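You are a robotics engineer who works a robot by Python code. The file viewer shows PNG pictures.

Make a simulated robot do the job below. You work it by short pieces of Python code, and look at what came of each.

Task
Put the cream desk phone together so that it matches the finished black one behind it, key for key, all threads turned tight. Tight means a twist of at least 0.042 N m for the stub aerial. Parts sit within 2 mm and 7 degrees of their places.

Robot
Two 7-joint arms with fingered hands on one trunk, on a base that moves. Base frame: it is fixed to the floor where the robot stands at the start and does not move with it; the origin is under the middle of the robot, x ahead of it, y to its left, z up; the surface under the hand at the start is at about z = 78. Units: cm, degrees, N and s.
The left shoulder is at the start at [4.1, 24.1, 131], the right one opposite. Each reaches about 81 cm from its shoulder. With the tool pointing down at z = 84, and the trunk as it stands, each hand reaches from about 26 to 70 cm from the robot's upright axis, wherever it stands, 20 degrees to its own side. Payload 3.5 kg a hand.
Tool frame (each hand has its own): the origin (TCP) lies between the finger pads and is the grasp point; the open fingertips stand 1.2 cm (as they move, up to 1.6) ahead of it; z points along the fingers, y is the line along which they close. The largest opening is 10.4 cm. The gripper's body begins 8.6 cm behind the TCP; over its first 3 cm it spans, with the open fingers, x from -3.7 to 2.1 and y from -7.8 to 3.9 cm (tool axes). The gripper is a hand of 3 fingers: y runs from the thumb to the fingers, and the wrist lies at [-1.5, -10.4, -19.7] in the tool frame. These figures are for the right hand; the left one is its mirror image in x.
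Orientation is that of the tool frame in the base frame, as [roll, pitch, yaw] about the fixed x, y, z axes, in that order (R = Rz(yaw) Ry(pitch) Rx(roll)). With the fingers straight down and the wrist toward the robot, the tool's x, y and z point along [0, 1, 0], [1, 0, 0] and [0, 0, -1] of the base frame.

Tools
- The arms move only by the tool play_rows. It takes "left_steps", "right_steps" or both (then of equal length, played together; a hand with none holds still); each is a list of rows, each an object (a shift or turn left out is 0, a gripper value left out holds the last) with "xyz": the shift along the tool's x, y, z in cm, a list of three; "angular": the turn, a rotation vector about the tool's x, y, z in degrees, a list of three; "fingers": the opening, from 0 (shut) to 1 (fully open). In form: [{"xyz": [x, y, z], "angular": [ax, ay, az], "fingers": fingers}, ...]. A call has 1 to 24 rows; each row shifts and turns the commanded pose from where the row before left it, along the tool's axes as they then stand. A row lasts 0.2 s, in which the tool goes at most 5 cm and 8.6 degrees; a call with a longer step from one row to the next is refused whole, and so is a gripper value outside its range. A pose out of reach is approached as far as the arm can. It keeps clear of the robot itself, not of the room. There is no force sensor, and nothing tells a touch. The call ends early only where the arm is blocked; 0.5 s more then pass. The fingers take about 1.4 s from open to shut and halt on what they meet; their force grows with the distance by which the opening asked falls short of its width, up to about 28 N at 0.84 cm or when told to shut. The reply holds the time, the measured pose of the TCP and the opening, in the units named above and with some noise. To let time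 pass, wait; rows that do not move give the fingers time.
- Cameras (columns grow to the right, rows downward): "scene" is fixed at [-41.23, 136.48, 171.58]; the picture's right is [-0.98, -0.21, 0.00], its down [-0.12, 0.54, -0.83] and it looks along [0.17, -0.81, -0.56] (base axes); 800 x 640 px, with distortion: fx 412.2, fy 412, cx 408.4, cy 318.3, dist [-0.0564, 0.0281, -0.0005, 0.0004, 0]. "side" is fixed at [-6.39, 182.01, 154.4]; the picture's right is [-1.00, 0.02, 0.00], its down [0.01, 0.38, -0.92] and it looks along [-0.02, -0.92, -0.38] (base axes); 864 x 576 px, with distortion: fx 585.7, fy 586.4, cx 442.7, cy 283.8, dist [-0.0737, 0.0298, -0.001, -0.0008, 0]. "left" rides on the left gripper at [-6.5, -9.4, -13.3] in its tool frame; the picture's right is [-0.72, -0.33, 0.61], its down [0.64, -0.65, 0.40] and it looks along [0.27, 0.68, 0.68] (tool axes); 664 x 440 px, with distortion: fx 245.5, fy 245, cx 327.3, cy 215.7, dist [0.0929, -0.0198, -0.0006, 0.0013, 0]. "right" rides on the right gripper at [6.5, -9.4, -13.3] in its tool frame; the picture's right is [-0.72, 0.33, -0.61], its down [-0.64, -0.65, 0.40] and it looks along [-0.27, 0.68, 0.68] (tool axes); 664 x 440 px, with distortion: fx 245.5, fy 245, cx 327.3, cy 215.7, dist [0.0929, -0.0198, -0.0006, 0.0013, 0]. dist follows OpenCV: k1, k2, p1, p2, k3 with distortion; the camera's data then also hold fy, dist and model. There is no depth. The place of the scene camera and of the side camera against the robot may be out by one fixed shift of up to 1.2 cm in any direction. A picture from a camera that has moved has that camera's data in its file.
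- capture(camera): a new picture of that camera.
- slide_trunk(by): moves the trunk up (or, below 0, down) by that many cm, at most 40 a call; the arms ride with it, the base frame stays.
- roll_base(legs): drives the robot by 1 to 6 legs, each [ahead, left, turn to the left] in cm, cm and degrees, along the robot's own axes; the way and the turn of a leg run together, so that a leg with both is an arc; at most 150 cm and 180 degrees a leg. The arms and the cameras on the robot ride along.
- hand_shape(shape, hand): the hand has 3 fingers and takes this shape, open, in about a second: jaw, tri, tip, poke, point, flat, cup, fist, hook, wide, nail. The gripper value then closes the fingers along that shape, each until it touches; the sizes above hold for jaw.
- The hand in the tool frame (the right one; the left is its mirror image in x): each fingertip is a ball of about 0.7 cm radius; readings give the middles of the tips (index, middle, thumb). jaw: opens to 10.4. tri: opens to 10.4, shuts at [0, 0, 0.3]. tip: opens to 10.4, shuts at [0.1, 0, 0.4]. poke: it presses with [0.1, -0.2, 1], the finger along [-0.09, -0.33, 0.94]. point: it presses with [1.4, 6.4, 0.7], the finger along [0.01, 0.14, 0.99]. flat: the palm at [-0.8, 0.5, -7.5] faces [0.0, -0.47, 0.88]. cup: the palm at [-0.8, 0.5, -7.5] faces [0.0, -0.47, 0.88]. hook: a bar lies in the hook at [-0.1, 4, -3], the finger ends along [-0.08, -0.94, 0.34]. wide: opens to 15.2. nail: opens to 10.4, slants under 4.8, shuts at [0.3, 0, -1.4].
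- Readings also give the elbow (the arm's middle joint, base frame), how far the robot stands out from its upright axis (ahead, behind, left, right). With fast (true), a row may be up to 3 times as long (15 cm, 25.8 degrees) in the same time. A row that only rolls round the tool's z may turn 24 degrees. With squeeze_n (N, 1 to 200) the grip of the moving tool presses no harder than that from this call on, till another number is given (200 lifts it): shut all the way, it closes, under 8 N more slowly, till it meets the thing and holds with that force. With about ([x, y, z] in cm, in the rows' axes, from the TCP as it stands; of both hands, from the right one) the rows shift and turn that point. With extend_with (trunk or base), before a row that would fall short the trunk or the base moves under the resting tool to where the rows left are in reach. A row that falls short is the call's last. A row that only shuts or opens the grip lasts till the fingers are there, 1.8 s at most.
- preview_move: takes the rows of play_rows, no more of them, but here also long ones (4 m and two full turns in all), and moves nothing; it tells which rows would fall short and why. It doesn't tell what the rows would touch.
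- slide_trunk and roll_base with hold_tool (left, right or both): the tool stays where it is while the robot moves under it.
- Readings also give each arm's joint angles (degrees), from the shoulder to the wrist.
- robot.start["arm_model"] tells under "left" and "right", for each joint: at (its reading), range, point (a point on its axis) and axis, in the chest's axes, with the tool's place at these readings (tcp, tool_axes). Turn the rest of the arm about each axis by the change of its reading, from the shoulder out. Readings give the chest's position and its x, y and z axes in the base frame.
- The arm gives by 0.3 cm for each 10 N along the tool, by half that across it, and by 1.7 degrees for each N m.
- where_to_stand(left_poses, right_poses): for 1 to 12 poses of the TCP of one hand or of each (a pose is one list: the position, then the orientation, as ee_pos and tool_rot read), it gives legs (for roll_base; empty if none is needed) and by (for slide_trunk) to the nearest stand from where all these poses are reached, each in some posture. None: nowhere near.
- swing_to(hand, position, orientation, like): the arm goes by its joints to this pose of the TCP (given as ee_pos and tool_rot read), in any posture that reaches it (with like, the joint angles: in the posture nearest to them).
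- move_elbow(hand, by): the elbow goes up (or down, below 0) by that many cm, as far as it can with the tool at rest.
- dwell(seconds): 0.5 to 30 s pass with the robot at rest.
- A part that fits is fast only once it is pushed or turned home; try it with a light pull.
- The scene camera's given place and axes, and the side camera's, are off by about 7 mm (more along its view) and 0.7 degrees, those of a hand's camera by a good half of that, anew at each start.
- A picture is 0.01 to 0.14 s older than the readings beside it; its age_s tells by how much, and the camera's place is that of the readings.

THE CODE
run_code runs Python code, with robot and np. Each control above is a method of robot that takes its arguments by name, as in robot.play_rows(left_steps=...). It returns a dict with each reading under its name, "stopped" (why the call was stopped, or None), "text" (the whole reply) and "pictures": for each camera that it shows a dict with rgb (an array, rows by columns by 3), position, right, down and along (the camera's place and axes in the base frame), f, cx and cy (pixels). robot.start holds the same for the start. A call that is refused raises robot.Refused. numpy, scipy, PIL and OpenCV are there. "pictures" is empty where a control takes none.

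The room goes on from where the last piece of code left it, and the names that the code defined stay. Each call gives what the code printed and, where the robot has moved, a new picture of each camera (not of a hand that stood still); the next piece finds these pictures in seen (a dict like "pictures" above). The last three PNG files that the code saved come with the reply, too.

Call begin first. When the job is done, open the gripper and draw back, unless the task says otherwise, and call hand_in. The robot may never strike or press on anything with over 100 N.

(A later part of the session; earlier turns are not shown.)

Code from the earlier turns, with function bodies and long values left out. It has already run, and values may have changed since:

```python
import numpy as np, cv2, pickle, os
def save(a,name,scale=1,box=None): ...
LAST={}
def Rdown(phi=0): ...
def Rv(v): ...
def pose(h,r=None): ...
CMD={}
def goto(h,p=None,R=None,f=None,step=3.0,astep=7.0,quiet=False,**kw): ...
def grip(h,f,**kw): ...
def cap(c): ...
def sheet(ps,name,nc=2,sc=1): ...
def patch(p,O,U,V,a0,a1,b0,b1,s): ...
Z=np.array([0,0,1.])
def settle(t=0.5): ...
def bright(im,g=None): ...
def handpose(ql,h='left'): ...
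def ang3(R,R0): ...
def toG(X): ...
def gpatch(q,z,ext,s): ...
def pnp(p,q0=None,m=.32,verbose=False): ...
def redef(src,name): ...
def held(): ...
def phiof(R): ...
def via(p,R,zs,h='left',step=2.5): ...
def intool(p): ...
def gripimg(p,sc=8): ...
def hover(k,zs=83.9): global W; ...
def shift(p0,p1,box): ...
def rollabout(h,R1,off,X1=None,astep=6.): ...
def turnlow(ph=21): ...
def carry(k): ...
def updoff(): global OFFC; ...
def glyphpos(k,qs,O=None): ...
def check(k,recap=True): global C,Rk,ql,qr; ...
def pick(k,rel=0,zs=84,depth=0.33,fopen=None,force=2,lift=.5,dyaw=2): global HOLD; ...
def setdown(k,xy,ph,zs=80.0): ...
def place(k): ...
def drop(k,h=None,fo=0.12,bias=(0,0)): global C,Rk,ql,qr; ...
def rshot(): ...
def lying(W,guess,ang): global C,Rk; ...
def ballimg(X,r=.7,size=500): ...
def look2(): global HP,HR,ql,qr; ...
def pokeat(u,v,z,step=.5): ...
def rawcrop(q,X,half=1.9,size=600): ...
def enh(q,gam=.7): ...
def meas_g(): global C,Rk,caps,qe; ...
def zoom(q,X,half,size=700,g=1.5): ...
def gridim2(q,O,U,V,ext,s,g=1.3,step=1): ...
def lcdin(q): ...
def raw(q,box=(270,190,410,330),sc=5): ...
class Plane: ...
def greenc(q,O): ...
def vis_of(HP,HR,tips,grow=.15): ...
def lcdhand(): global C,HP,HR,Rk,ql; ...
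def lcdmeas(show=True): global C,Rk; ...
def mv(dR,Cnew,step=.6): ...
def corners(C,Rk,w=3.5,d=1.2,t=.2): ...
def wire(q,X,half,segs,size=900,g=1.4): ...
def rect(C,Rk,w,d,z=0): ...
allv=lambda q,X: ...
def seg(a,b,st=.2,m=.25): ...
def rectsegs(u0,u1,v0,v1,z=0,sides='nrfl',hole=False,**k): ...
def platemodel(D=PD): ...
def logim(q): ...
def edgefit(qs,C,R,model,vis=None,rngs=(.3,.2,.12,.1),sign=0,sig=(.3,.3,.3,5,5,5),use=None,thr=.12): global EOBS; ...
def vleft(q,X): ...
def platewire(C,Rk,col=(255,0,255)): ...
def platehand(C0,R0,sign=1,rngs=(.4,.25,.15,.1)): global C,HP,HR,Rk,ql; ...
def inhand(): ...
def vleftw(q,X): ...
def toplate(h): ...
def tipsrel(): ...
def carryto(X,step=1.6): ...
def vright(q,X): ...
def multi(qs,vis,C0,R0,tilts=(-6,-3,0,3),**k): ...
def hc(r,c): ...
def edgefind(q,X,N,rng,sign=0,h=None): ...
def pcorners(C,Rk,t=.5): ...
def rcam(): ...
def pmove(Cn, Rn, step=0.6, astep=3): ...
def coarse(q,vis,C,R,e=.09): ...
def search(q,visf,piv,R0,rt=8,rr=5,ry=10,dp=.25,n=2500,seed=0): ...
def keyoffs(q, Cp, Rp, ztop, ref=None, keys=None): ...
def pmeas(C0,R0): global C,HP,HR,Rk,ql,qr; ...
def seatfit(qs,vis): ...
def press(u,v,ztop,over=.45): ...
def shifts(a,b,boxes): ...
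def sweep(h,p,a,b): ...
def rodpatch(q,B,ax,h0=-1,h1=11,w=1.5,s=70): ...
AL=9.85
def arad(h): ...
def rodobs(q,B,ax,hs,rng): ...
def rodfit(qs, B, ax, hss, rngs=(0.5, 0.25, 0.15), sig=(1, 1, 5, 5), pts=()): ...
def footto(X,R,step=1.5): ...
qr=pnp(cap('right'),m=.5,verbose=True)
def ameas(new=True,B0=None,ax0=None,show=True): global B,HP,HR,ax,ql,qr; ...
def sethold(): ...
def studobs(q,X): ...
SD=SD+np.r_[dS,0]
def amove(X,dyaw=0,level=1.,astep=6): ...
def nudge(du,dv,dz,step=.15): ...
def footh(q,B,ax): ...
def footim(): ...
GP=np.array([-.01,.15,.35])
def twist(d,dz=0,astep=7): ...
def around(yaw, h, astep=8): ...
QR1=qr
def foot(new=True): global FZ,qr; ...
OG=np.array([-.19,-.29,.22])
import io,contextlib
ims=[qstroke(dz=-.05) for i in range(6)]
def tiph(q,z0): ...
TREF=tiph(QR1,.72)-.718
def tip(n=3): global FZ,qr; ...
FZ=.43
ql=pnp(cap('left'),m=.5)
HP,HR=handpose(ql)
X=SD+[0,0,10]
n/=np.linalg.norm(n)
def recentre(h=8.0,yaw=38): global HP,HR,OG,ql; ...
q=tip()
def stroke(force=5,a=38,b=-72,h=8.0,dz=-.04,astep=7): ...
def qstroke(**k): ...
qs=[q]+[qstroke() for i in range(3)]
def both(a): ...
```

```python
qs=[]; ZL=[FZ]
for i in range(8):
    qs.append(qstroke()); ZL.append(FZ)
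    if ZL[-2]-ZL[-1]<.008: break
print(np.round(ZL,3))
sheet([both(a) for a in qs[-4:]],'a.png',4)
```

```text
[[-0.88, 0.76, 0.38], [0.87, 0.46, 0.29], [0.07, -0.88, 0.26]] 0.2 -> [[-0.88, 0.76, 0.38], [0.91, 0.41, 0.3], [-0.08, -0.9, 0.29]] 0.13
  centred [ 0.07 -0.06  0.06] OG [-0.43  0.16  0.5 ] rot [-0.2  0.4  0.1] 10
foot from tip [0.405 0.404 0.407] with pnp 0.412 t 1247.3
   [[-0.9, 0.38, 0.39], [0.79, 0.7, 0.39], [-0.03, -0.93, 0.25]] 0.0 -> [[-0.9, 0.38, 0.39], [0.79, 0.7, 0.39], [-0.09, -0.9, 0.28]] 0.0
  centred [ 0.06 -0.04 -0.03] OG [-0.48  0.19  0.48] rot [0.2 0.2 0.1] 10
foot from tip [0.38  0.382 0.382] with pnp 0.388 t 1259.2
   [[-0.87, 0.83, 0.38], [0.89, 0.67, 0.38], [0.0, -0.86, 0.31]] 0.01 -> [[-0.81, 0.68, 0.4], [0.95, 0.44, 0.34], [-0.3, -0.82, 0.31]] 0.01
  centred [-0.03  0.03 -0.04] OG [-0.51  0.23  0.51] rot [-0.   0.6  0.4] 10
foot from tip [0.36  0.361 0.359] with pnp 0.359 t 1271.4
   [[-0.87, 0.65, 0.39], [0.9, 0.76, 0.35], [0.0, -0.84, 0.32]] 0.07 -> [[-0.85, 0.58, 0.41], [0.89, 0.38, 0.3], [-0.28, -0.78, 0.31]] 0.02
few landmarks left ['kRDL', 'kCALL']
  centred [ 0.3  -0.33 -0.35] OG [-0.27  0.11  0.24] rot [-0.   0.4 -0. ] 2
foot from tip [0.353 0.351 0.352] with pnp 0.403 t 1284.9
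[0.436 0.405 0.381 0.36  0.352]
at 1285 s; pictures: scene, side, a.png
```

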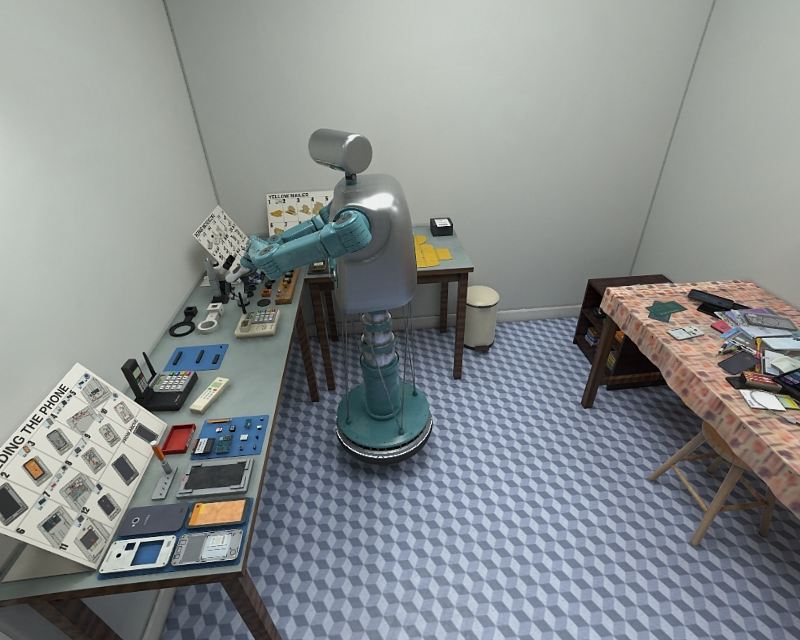

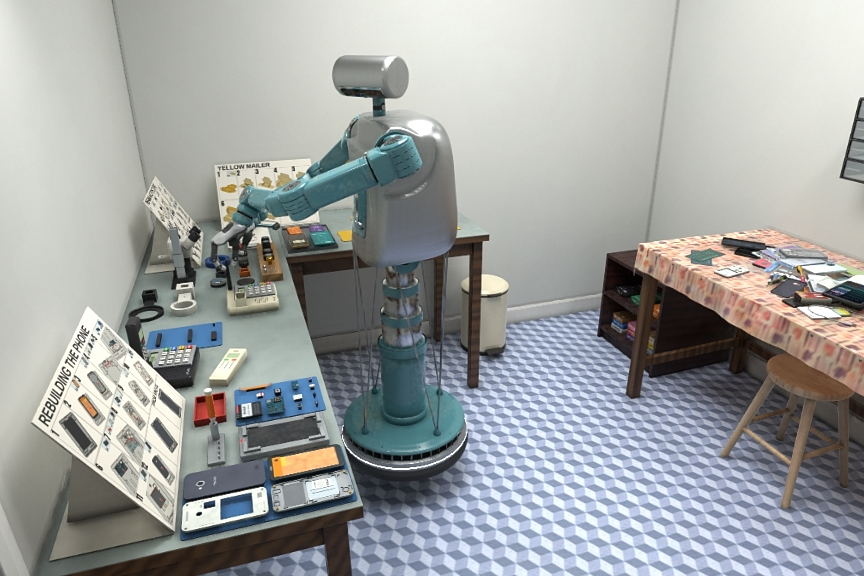

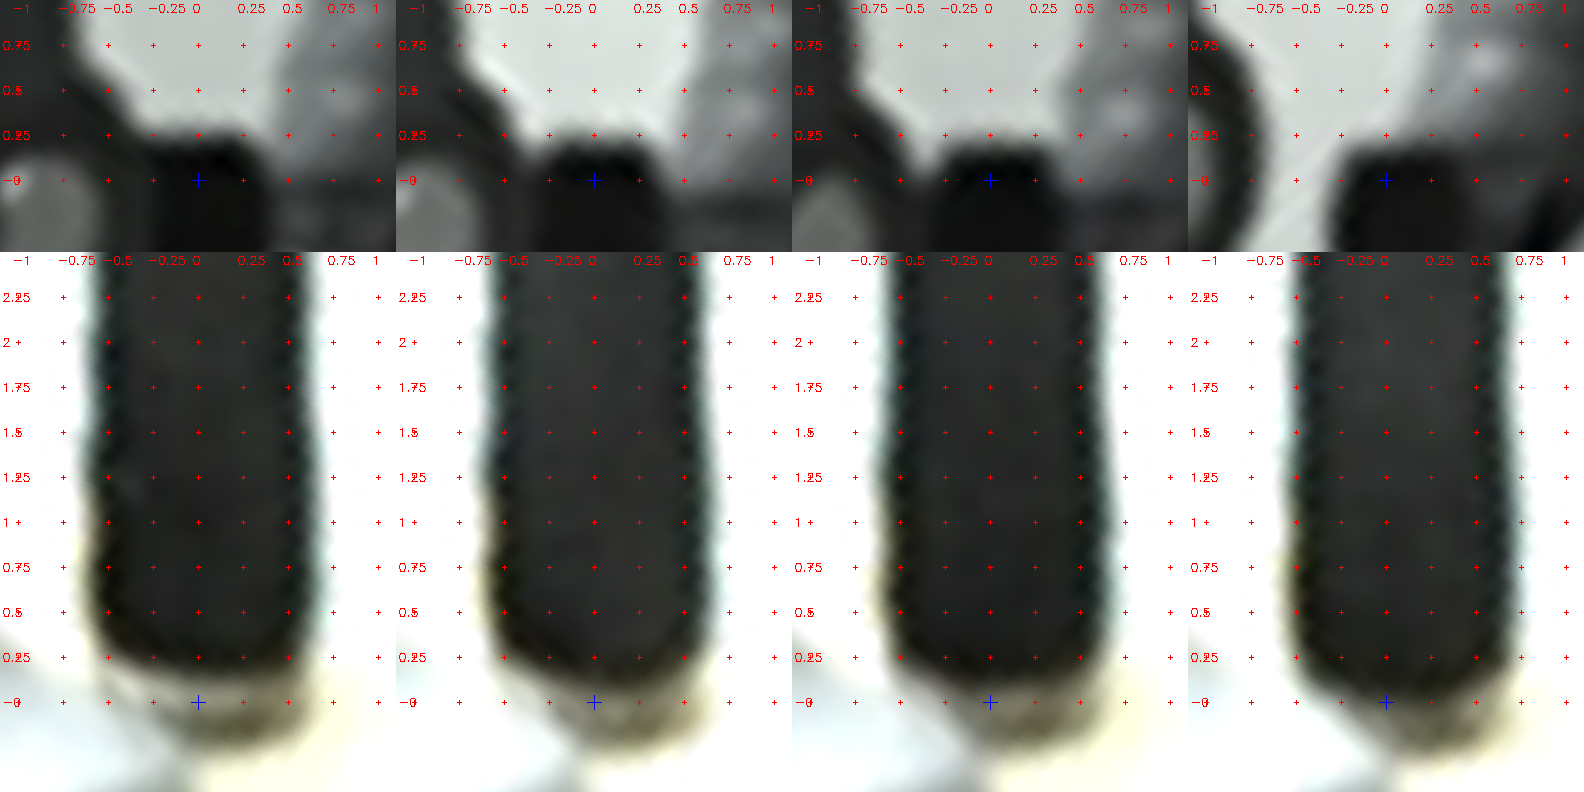

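```python
p=cap('right'); q=dict(QR1); q['rgb']=p['rgb']
for k in list(q):
    if k.startswith('_'): q.pop(k)
print('background',shifts(QR1,q,[(130,320,230,440),(250,345,320,435),(60,280,130,360)]))
print('phone',shifts(QR1,q,[(130,120,195,185),(170,165,235,228),(220,215,270,270)]))
sheet([gpatch(dict(a,rgb=bright(a['rgb'],1.1)),1.0,(-11,6,-6,10.5),45) for a in (QR1,q)],'a.png',2)
save(cap('left')['rgb'],'b.png',2)
```

```text
background [array([-0.04,  0.15]), array([0.02, 0.14]), array([-0.16,  0.07])]
phone [array([1.03, 0.56]), array([0.02, 0.44]), array([-0.12,  0.53])]
at 1285 s; pictures: a.png, b.png
```

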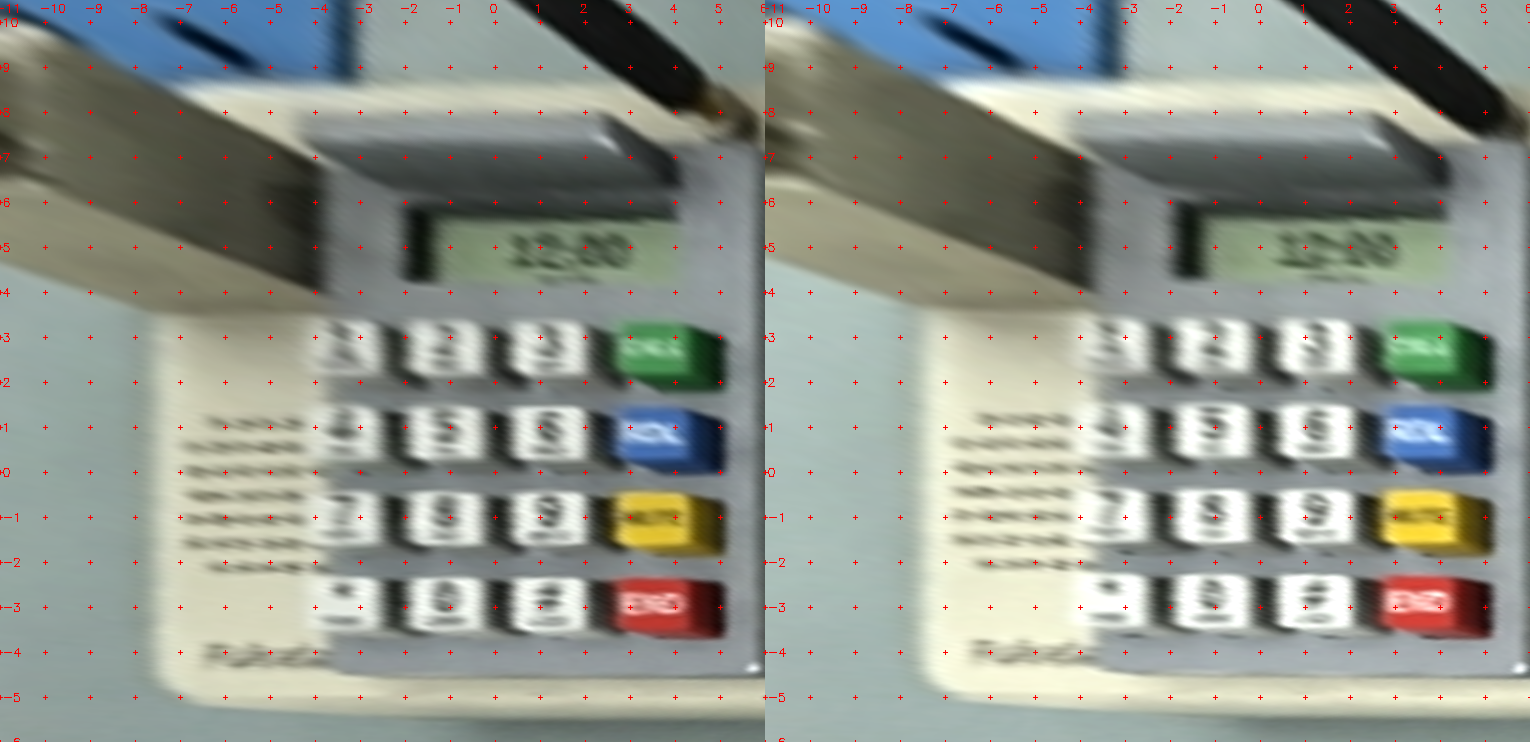

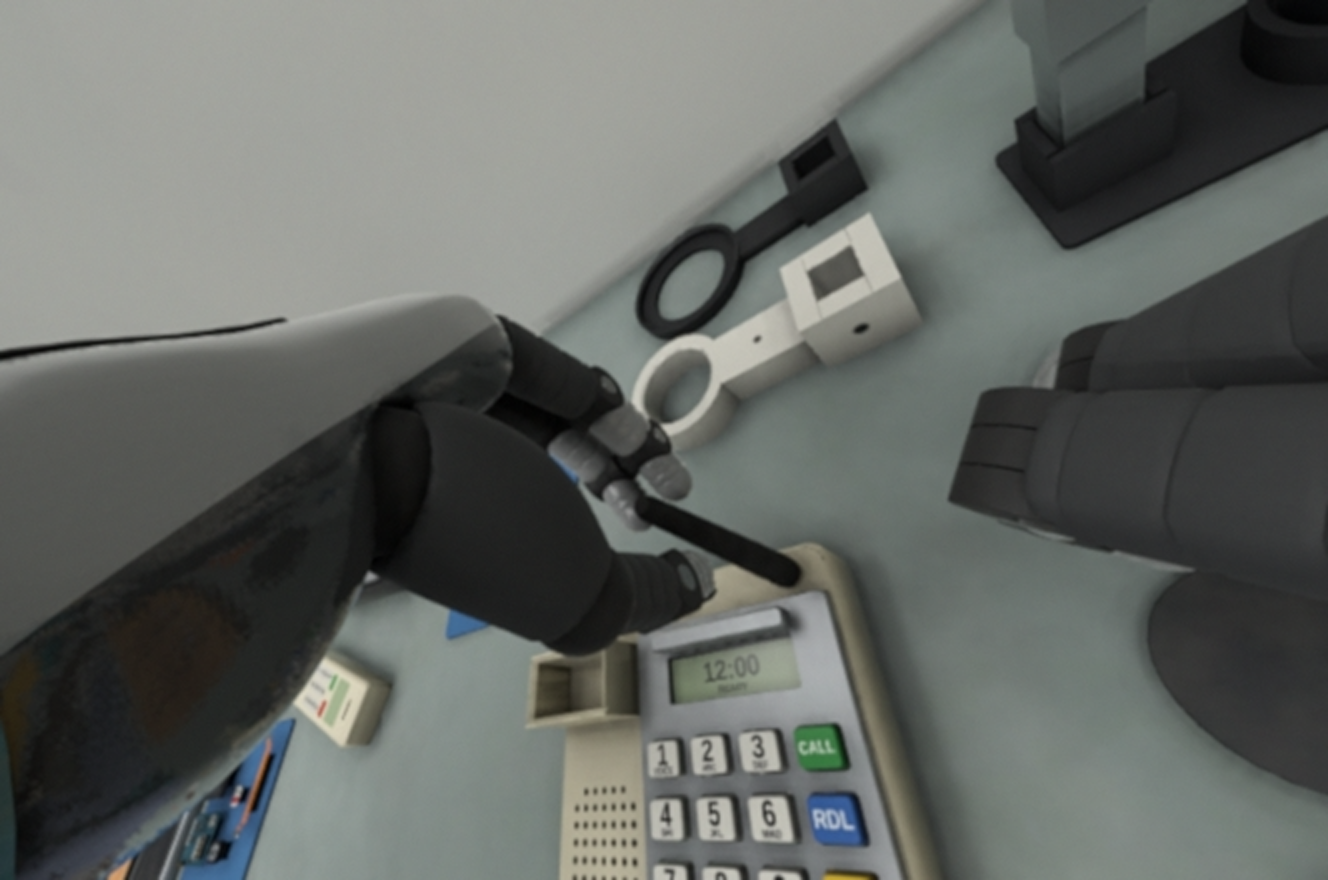

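```python
def resync(h='left',typ=np.array([-.05,-.25,.2])):
    e=np.mean([(settle(),pose(h)[0])[1] for i in range(3)],0)-CMD[h][0]-typ
    CMD[h]=(CMD[h][0]+e,CMD[h][1]); print('resync',e.round(2),ang3(pose(h)[1],CMD[h][1]).round(2)); return e
e=resync(); OG=np.array([-.19,-.29,.22])
goto('left',SD+[0,0,8]-OG-Rdown(38)@GP,Rdown(38),quiet=True); settle()
recentre(); q=tip(); save(both(q),'a.png')
```

```text
resync [-0.41  0.45  0.25] [-0.1  0.4 -0.1]
  centred [ 0.02  0.01 -0.02] OG [-0.13 -0.09  0.28] rot [-0.   0.5 -0.2] 10
foot from tip [0.337 0.337 0.335] with pnp 0.374 t 1288.4
at 1288 s; pictures: scene, left, side, a.png
```

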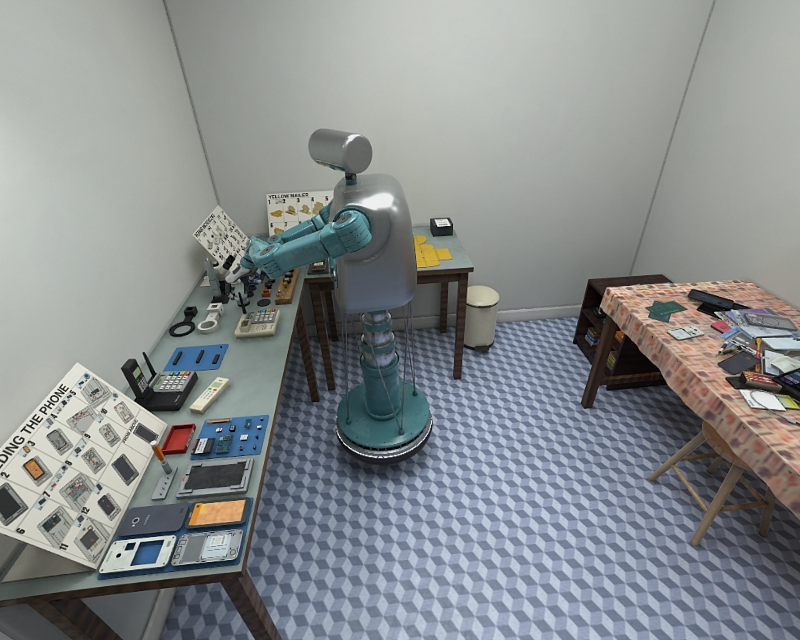

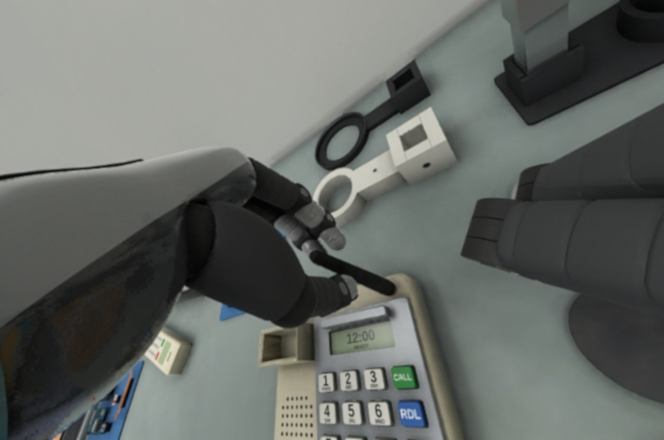

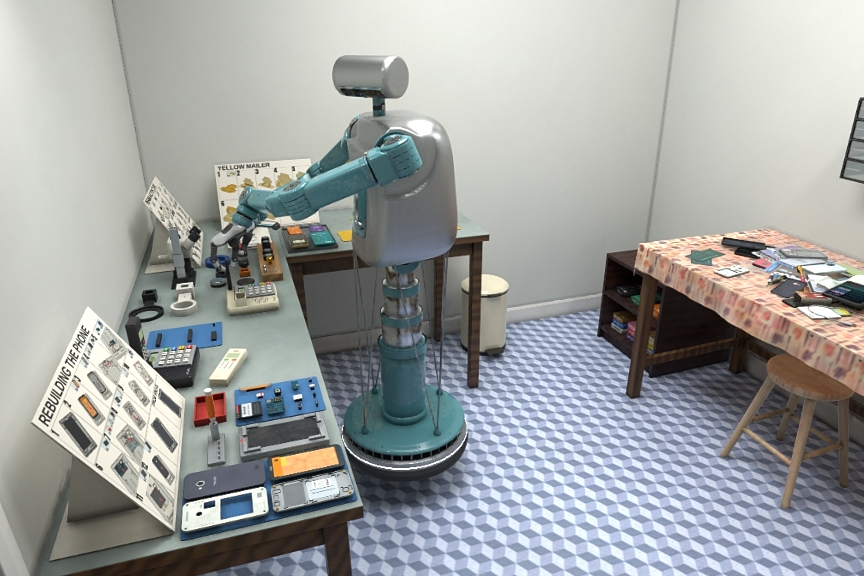

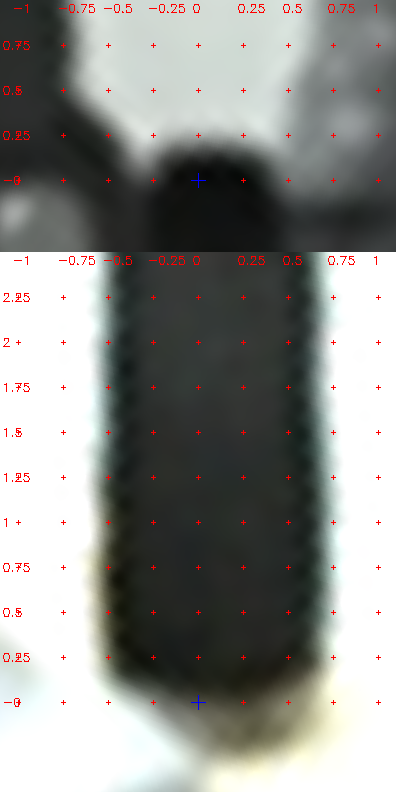

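```python
DW=np.zeros(3)
def stroke(force=5,a=38,b=-72,h=8.0,dz=-.02,astep=7):
    global DW,OG
    grip('left',0.,squeeze_n=force); settle(); t0=np.array(LAST['left_fingertips']); g0=LAST['left_finger_gap']
    P0,R0=CMD['left']; rollabout('left',Rv((b-a)*Z)@R0,GP,P0+R0@GP+[0,0,dz]-DW*(a-b)/110,astep=astep)
    settle(); t1=np.array(LAST['left_fingertips']); print('  ',t0.tolist(),g0,'->',t1.tolist(),LAST['left_finger_gap'])
    grip('left',.17); settle(); q=pnp(cap('left'),m=.6); P,R=handpose(q); e=P+R@GP-(SD+[0,0,h+dz]); print('   end error',e.round(2),q['nlm'])
    if q['nlm']>5 and a-b>80: DW=DW+.7*e
    around(a,h); settle(); recentre(h,a); return tip()
qs=[q]; ZL=[FZ]
for i in range(5):
    qs.append(qstroke()); ZL.append(FZ)
    if ZL[-2]-ZL[-1]<.008: break
print(np.round(ZL,3),DW)
sheet([both(a) for a in qs[-4:]],'a.png',4)
```

```text
[[-0.84, 0.7, 0.4], [0.8, 0.53, 0.4], [-0.06, -1.01, 0.3]] 0.21 -> [[-0.9, 0.81, 0.43], [0.91, -0.03, 0.23], [-0.29, -0.72, 0.2]] 0.06
   end error [ 0.07  0.05 -0.01] 16
  centred [-0.   -0.03 -0.04] OG [-0.15 -0.03  0.24] rot [-0.2  0.1 -0.3] 10
foot from tip [0.335 0.335 0.335] with pnp 0.374 t 1300.9
[0.337 0.335] [ 0.05   0.038 -0.006]
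at 1301 s; pictures: scene, side, a.png
```

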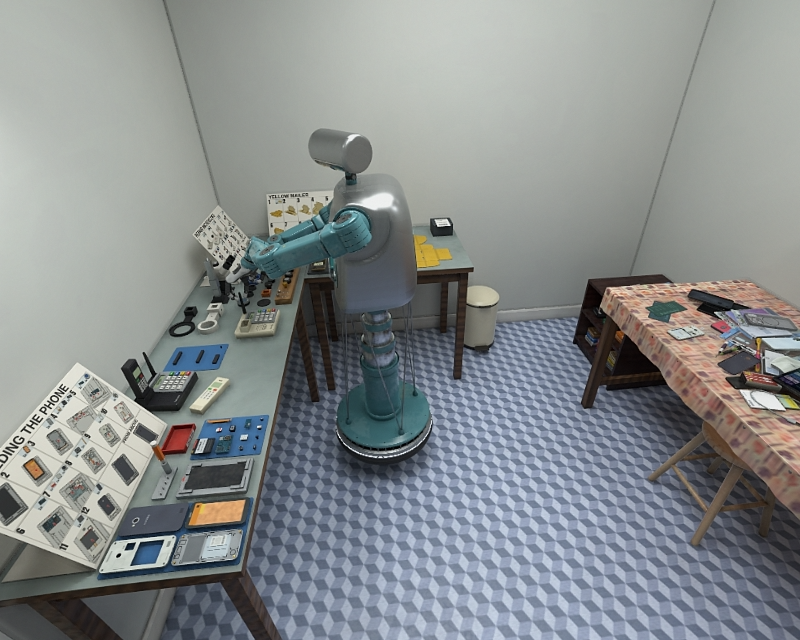

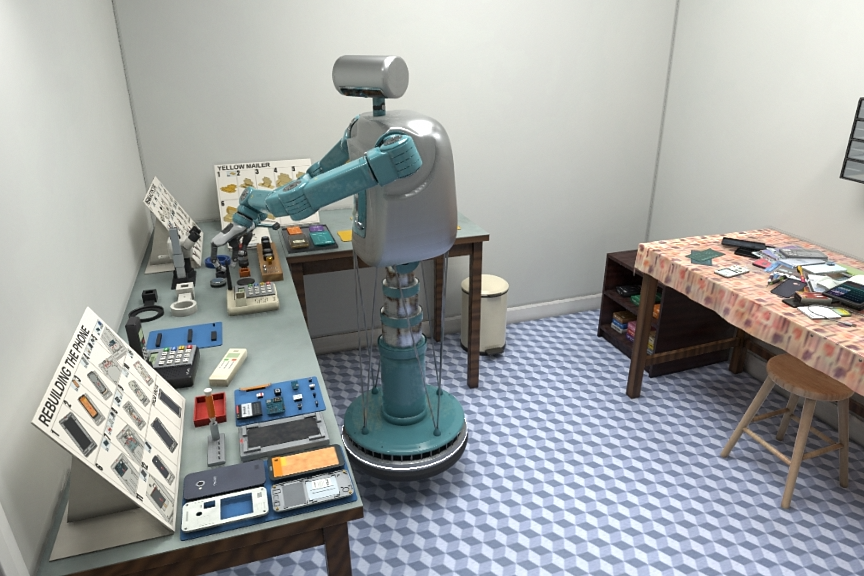

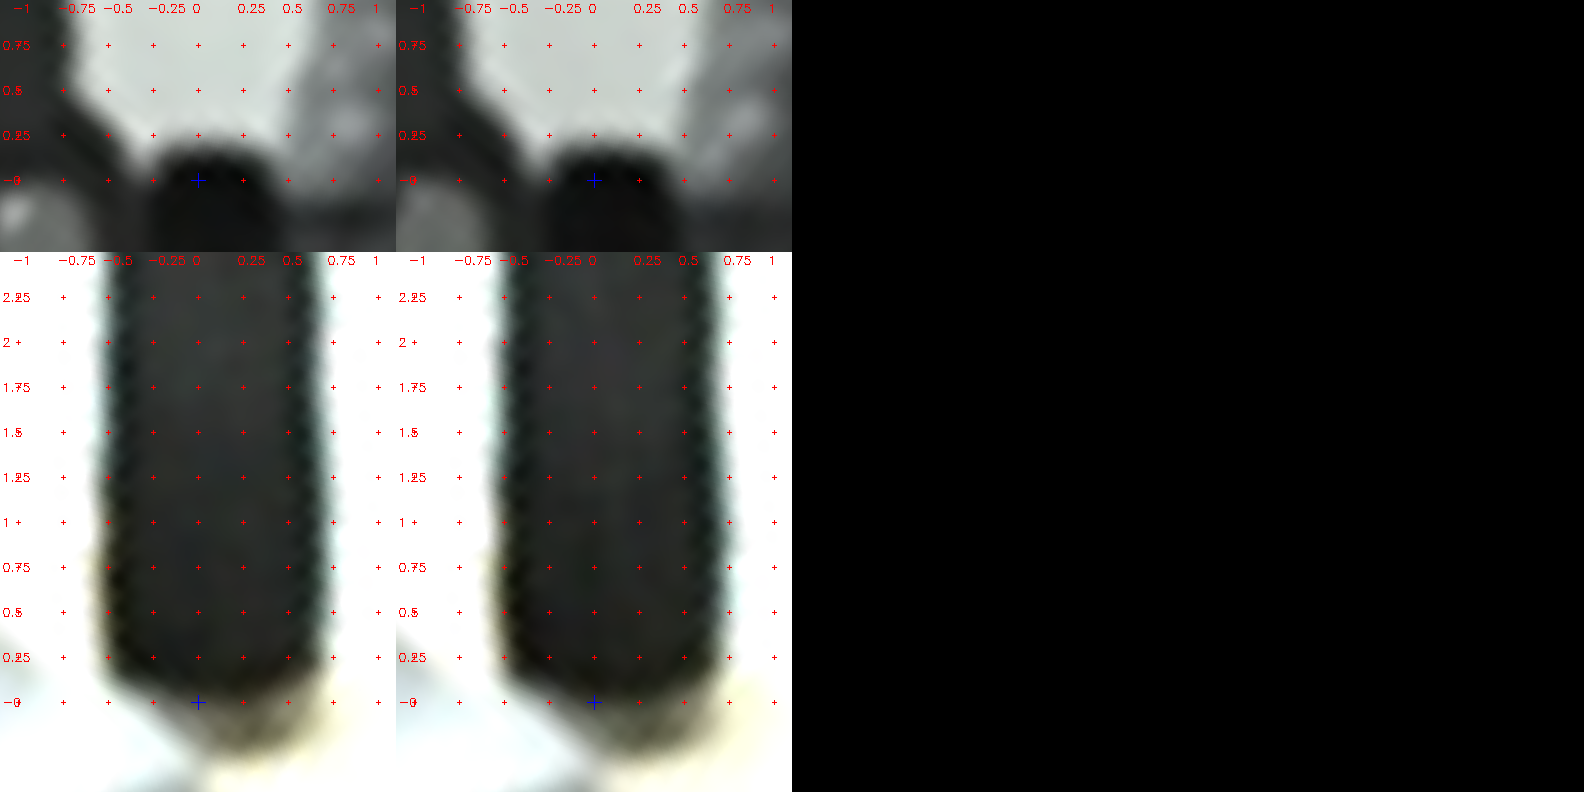

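```python
QS5=qs[-1]
around(38,6.6); settle(); recentre(6.6)
grip('left',0.,squeeze_n=11); settle(); print(LAST['left_finger_gap'],LAST['left_fingertips'])
def hz():
    settle(); q=pnp(cap('left'),m=.9); P,R=handpose(q); return toG(P)[2],q['nlm']
z0,_=hz(); P0=CMD['left'][0].copy(); r0=pose('left')[0][2]
for d in (.3,.55):
    goto('left',P0-[0,0,d],step=.1,quiet=True); z,nl=hz(); print('asked',d,'hand went',round(z0-z,2),'read',round(r0-pose('left')[0][2],2),nl,'-> force about',round((d-(z0-z))/.03,1),'N',LAST['left_fingertips'])
goto('left',P0-[0,0,max(0,z0-z-.08)],step=.15,quiet=True); print(hz(),z0)
```

```text
left at [56.73  9.8  88.04] err [-0.11  -0.191  0.278] gap 1.98 t 1301.5
  centred [0.01 0.   0.02] OG [-0.14 -0.04  0.25] rot [-0.2  0.2 -0.4] 10
0.15 [[-0.92, 0.8, 0.43], [0.93, 0.49, 0.45], [-0.1, -0.9, 0.32]]
asked 0.3 hand went 0.08 read 0.21 10 -> force about 7.4 N [[-0.86, 0.79, 0.4], [0.82, 0.5, 0.39], [-0.1, -0.9, 0.32]]
asked 0.55 hand went 0.12 read 0.25 10 -> force about 14.4 N [[-0.82, 0.67, 0.34], [0.79, 0.36, 0.36], [-0.1, -0.9, 0.32]]
(np.float64(6.936789928568089), 10) 6.968678058836886
at 1309 s; pictures: scene, left, side
```

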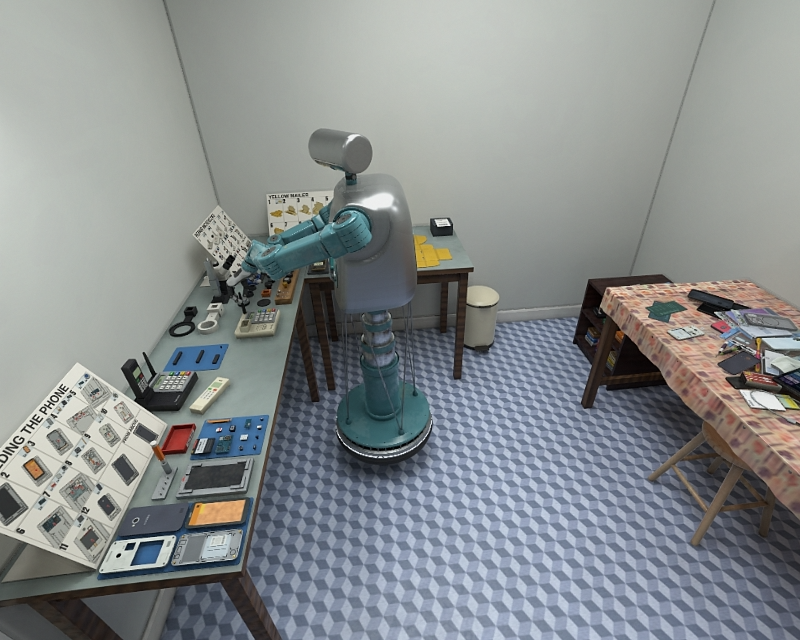

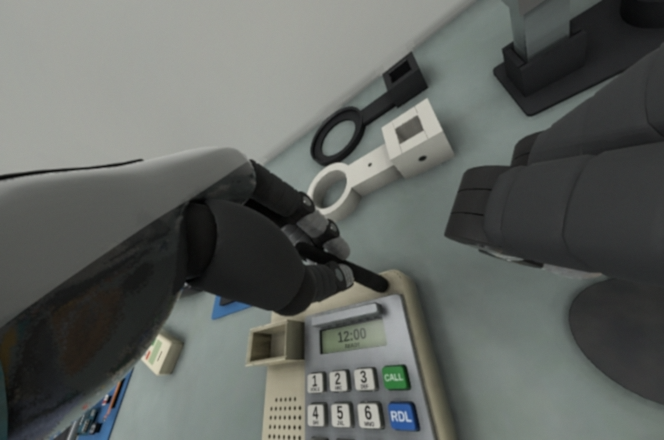

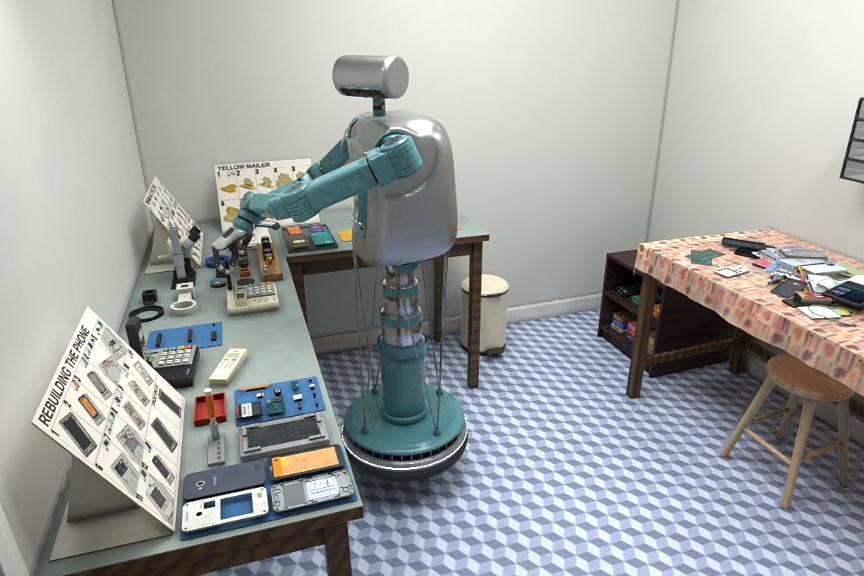

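```python
A0=cap('right'); PB=[(130,120,195,185),(170,165,235,228),(220,215,270,270)]
nudge(0,0,-.08)
for i in range(4):
    P0,R0=CMD['left']; rollabout('left',Rv(-20*Z)@R0,GP,P0+R0@GP-DW*20/110,astep=4); settle()
    A1=cap('right'); print(LAST['left_fingertips'],'phone px',shifts(A0,A1,PB))
grip('left',.19); settle(); A1=cap('right'); print('phone px',shifts(A0,A1,PB))
around(38,8.0); settle(); recentre(8.0); q=tip()
sheet([both(QS5),both(q)],'a.png',2)
```

```text
left at [56.75  9.77 87.88] err [-0.055 -0.27   0.246] gap 0.19 t 1311.2
[[-0.93, 0.72, 0.35], [0.93, 0.25, 0.33], [-0.19, -0.89, 0.3]] phone px [array([0.11, 0.04]), array([0.05, 0.03]), array([0.29, 0.07])]
left at [56.59  9.97 87.8 ] err [-0.202 -0.115  0.165] gap 0.34 t 1313.2
[[-0.91, 0.82, 0.36], [0.99, 0.18, 0.17], [-0.32, -0.79, 0.13]] phone px [array([ 0.09, -0.  ]), array([ 0.13, -0.04]), array([ 0.11, -0.12])]
left at [56.75 10.08 87.81] err [-0.048 -0.048  0.174] gap 0.22 t 1314.9
[[-0.77, 0.85, 0.37], [0.99, 0.18, 0.17], [-0.37, -0.73, 0.15]] phone px [array([0.11, 0.05]), array([0.1 , 0.03]), array([ 0.35, -0.01])]
left at [56.77 10.13 87.8 ] err [-0.049 -0.034  0.163] gap 0.13 t 1317.0
[[-0.93, 0.86, 0.33], [0.83, 0.02, 0.08], [-0.5, -0.57, 0.19]] phone px [array([0.12, 0.05]), array([0.07, 0.06]), array([0.27, 0.17])]
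phone px [array([ 0.06, -0.05]), array([ 0.13, -0.05]), array([ 0.16, -0.17])]
left at [56.66  9.82 89.41] err [-0.176 -0.179  0.258] gap 2.13 t 1322.0
  centred [ 0.04  0.03 -0.02] OG [-0.19 -0.02  0.32] rot [-0.1  0.2 -0.4] 10
foot from tip [0.335 0.336 0.334] with pnp 0.372 t 1323.4
at 1323 s; pictures: scene, left, side, a.png
```

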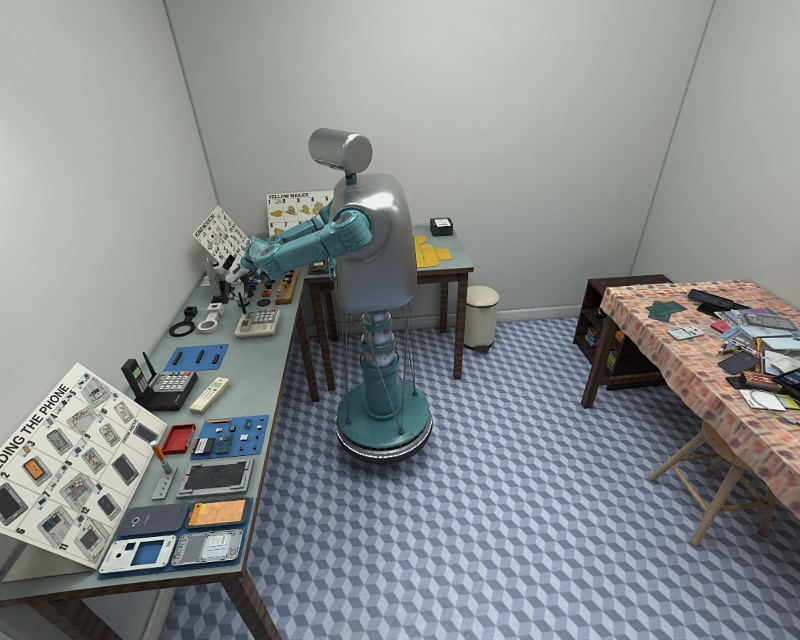

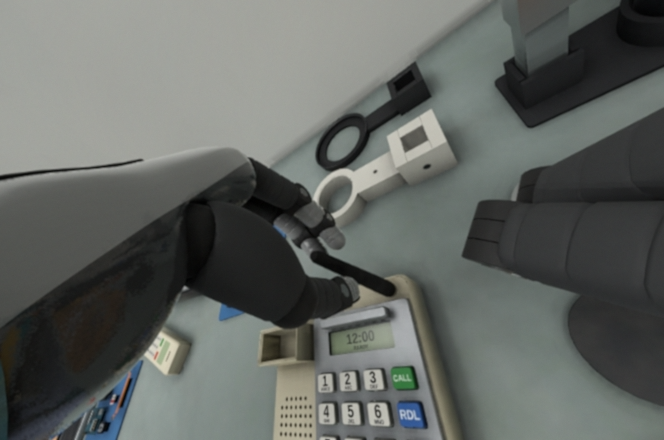

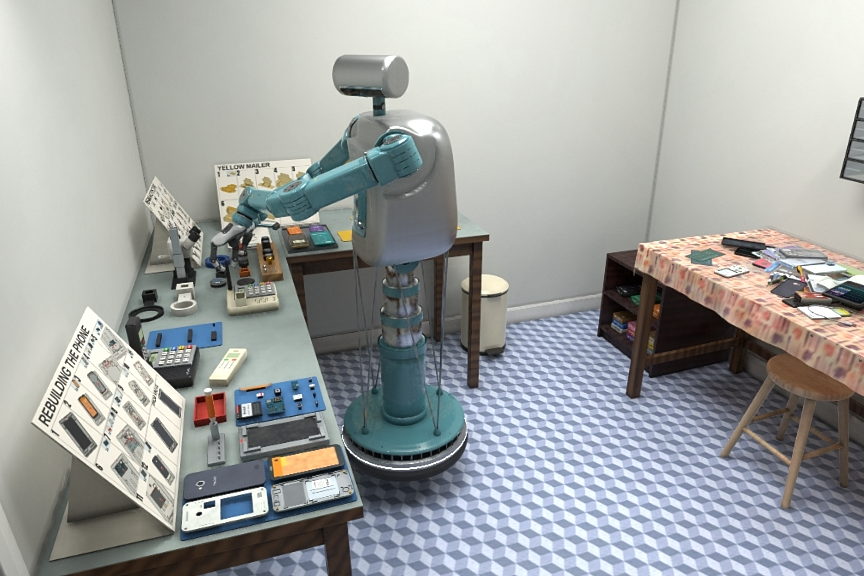

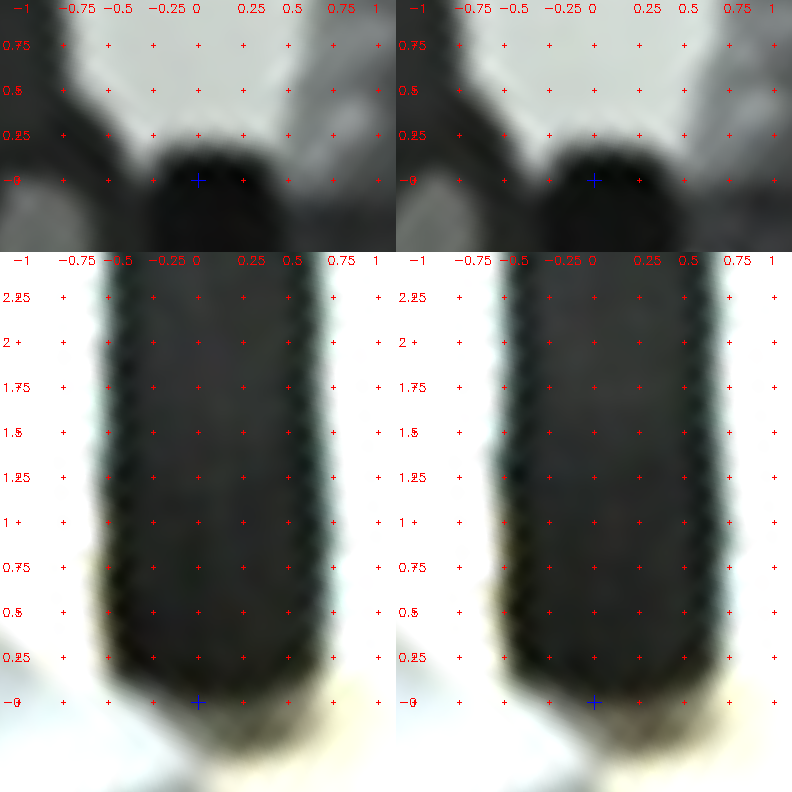

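```python
import inspect
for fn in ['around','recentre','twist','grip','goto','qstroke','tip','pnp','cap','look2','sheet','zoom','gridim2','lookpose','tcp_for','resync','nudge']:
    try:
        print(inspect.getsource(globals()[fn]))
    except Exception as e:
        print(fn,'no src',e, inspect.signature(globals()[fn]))
print(pose('left'),pose('right'))
print(LAST.get('text'))
```

```text
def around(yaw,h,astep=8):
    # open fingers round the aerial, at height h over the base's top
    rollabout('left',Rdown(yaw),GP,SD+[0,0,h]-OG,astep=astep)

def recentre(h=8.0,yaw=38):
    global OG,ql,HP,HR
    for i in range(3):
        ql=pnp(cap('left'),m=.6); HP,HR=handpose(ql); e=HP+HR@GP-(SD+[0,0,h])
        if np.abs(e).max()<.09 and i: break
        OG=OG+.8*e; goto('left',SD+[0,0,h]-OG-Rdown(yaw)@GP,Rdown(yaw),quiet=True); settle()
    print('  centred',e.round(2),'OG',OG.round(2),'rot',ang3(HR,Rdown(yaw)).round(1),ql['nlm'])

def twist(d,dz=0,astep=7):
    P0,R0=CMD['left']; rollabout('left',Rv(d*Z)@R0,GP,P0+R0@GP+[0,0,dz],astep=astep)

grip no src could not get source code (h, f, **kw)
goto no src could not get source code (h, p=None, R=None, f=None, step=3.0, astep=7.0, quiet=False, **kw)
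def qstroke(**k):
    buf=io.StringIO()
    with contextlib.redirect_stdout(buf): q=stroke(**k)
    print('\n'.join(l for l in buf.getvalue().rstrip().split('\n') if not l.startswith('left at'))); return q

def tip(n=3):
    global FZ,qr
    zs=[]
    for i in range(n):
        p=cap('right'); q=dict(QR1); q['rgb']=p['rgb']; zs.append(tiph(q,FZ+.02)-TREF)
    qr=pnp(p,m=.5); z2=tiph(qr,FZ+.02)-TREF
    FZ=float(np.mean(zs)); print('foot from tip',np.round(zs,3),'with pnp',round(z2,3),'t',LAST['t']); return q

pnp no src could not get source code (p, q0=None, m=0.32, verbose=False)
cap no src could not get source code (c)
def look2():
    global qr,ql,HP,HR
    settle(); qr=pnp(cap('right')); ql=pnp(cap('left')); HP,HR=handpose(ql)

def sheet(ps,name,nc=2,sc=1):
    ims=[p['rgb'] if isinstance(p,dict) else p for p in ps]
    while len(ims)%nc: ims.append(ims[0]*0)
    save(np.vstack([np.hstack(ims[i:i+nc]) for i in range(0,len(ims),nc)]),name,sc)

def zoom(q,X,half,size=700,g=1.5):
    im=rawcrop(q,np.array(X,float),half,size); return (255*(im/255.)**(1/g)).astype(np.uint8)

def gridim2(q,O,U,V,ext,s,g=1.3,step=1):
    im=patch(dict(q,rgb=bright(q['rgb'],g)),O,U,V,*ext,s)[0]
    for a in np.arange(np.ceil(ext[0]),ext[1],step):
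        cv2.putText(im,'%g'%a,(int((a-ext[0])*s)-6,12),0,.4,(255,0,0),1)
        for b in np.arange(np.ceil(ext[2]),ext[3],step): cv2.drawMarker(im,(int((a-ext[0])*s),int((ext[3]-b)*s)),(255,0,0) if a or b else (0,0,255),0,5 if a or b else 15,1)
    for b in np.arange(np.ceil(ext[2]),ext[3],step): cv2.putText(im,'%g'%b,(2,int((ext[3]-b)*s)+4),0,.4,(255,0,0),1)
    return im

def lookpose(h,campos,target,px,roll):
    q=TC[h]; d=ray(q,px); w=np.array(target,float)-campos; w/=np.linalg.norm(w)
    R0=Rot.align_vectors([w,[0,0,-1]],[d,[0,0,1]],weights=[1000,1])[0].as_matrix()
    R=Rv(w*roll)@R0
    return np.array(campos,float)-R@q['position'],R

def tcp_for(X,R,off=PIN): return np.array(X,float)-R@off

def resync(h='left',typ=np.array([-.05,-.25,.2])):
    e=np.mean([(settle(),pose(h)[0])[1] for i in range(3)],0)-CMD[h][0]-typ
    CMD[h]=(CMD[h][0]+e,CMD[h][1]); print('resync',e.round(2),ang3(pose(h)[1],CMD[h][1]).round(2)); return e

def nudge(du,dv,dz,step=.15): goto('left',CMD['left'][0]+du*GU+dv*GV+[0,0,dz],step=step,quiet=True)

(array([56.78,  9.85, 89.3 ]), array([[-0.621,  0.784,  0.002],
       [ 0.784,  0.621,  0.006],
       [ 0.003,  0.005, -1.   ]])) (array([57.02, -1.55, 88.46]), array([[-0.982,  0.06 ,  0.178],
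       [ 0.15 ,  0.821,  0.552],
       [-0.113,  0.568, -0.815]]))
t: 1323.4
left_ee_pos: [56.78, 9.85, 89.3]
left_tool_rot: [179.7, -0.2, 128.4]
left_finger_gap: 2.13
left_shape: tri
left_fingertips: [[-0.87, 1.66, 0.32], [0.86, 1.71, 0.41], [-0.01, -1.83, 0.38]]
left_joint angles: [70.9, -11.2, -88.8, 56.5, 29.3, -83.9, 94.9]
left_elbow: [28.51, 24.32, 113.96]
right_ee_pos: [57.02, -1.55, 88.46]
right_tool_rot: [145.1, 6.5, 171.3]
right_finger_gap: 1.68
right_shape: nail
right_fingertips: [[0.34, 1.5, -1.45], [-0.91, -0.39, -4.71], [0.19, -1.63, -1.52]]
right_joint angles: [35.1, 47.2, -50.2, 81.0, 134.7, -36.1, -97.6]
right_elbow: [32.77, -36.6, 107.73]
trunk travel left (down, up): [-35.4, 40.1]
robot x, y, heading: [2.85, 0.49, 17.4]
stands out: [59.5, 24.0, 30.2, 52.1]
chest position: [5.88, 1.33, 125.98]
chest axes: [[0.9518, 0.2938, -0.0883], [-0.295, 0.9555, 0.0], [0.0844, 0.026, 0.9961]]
at 1323 s; pictures: none, as the robot has not moved
```

```python
print(GP,OG,SD,FZ)
a=cap('left'); b=cap('right')
sheet([a,b],'now.png',2,1.4)
```

```text
[-0.01  0.15  0.35] [-0.188 -0.022  0.322] [56.817 10.047 81.051] 0.33512082695961
at 1323 s; pictures: now.png
```

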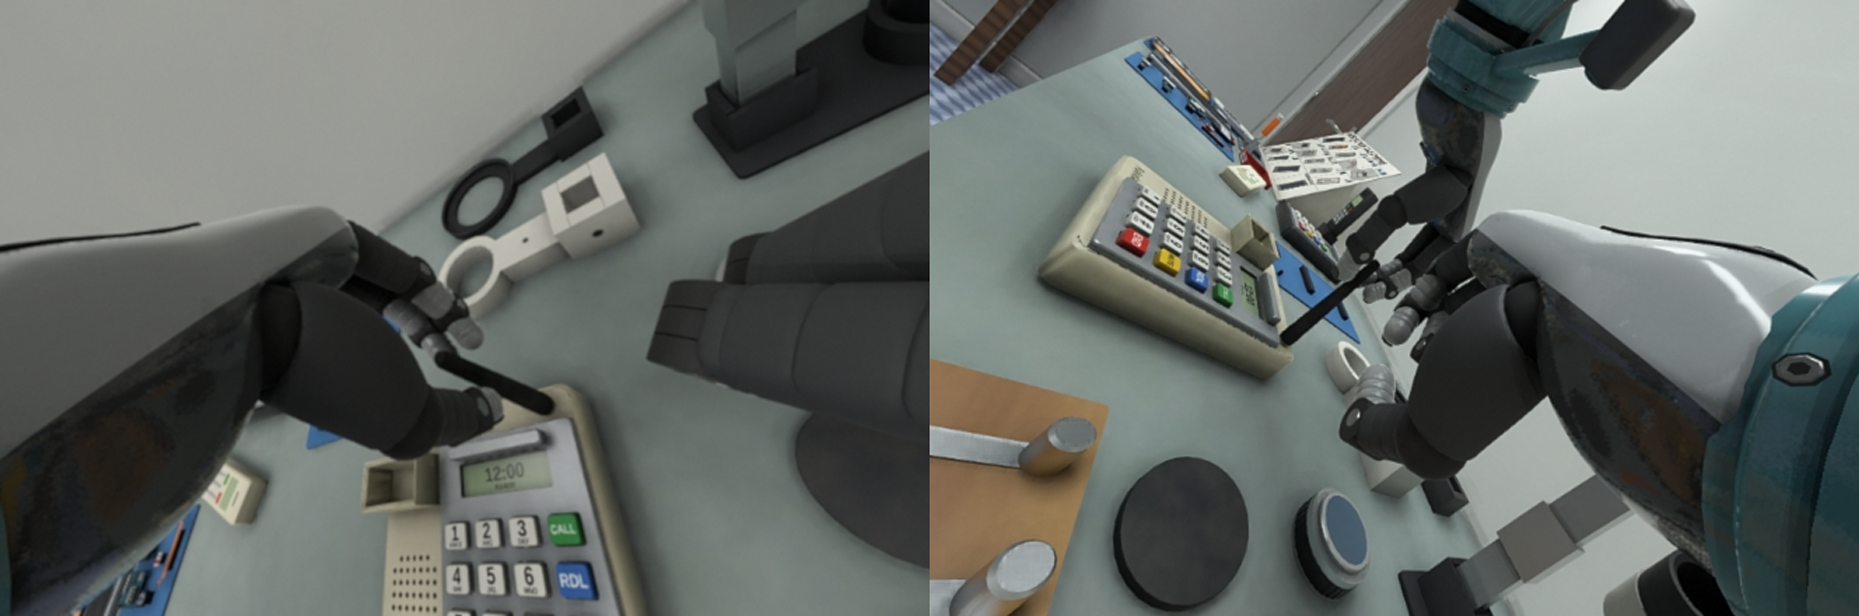

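```python
tip()
around(38,6.6); settle(); recentre(6.6,38)
b0=cap('right')
grip('left',0.,squeeze_n=15); settle(); print(LAST['left_fingertips'],LAST['left_finger_gap'])
b1=cap('right')
twist(-20,astep=5); settle(); print(LAST['left_fingertips'],LAST['left_finger_gap'],pose('left')[0],phiof(pose('left')[1]))
b2=cap('right')
twist(-20,astep=5); settle(); print(LAST['left_fingertips'],LAST['left_finger_gap'],pose('left')[0],phiof(pose('left')[1]))
b3=cap('right')
for b in (b1,b2,b3):
    q=pnp(b,m=.5); print(q['position'].round(2),q['nlm'])
sheet([b0,b1,b2,b3],'st.png',2,1.4)
```

```text
foot from tip [0.336 0.332 0.335] with pnp 0.371 t 1323.4
left at [56.94  9.88 87.96] err [ 0.06  -0.104  0.281] gap 2.13 t 1324.0
  centred [-0.02 -0.04 -0.01] OG [-0.15  0.02  0.33] rot [-0.1  0.3 -0.4] 10
[[-0.85, 0.75, 0.43], [0.98, 0.79, 0.39], [-0.01, -0.91, 0.21]] 0.0
left at [56.52  9.68 87.97] err [-0.299 -0.313  0.299] gap 0.03 t 1329.0
[[-0.85, 0.75, 0.43], [0.92, 0.61, 0.31], [-0.24, -0.7, 0.29]] 0.03 [56.52  9.68 87.97] 18.19999999999999
left at [56.55  9.93 87.84] err [-0.265 -0.115  0.169] gap 0.07 t 1330.6
[[-0.9, 0.51, 0.26], [0.93, 0.46, 0.18], [-0.34, -0.64, 0.22]] 0.07 [56.55  9.93 87.84] -1.5982546858121547
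[ 48.16 -15.75  93.4 ] 16
[ 48.1  -15.77  93.41] 16
[ 48.1  -15.74  93.42] 16
at 1331 s; pictures: scene, left, side, st.png
```

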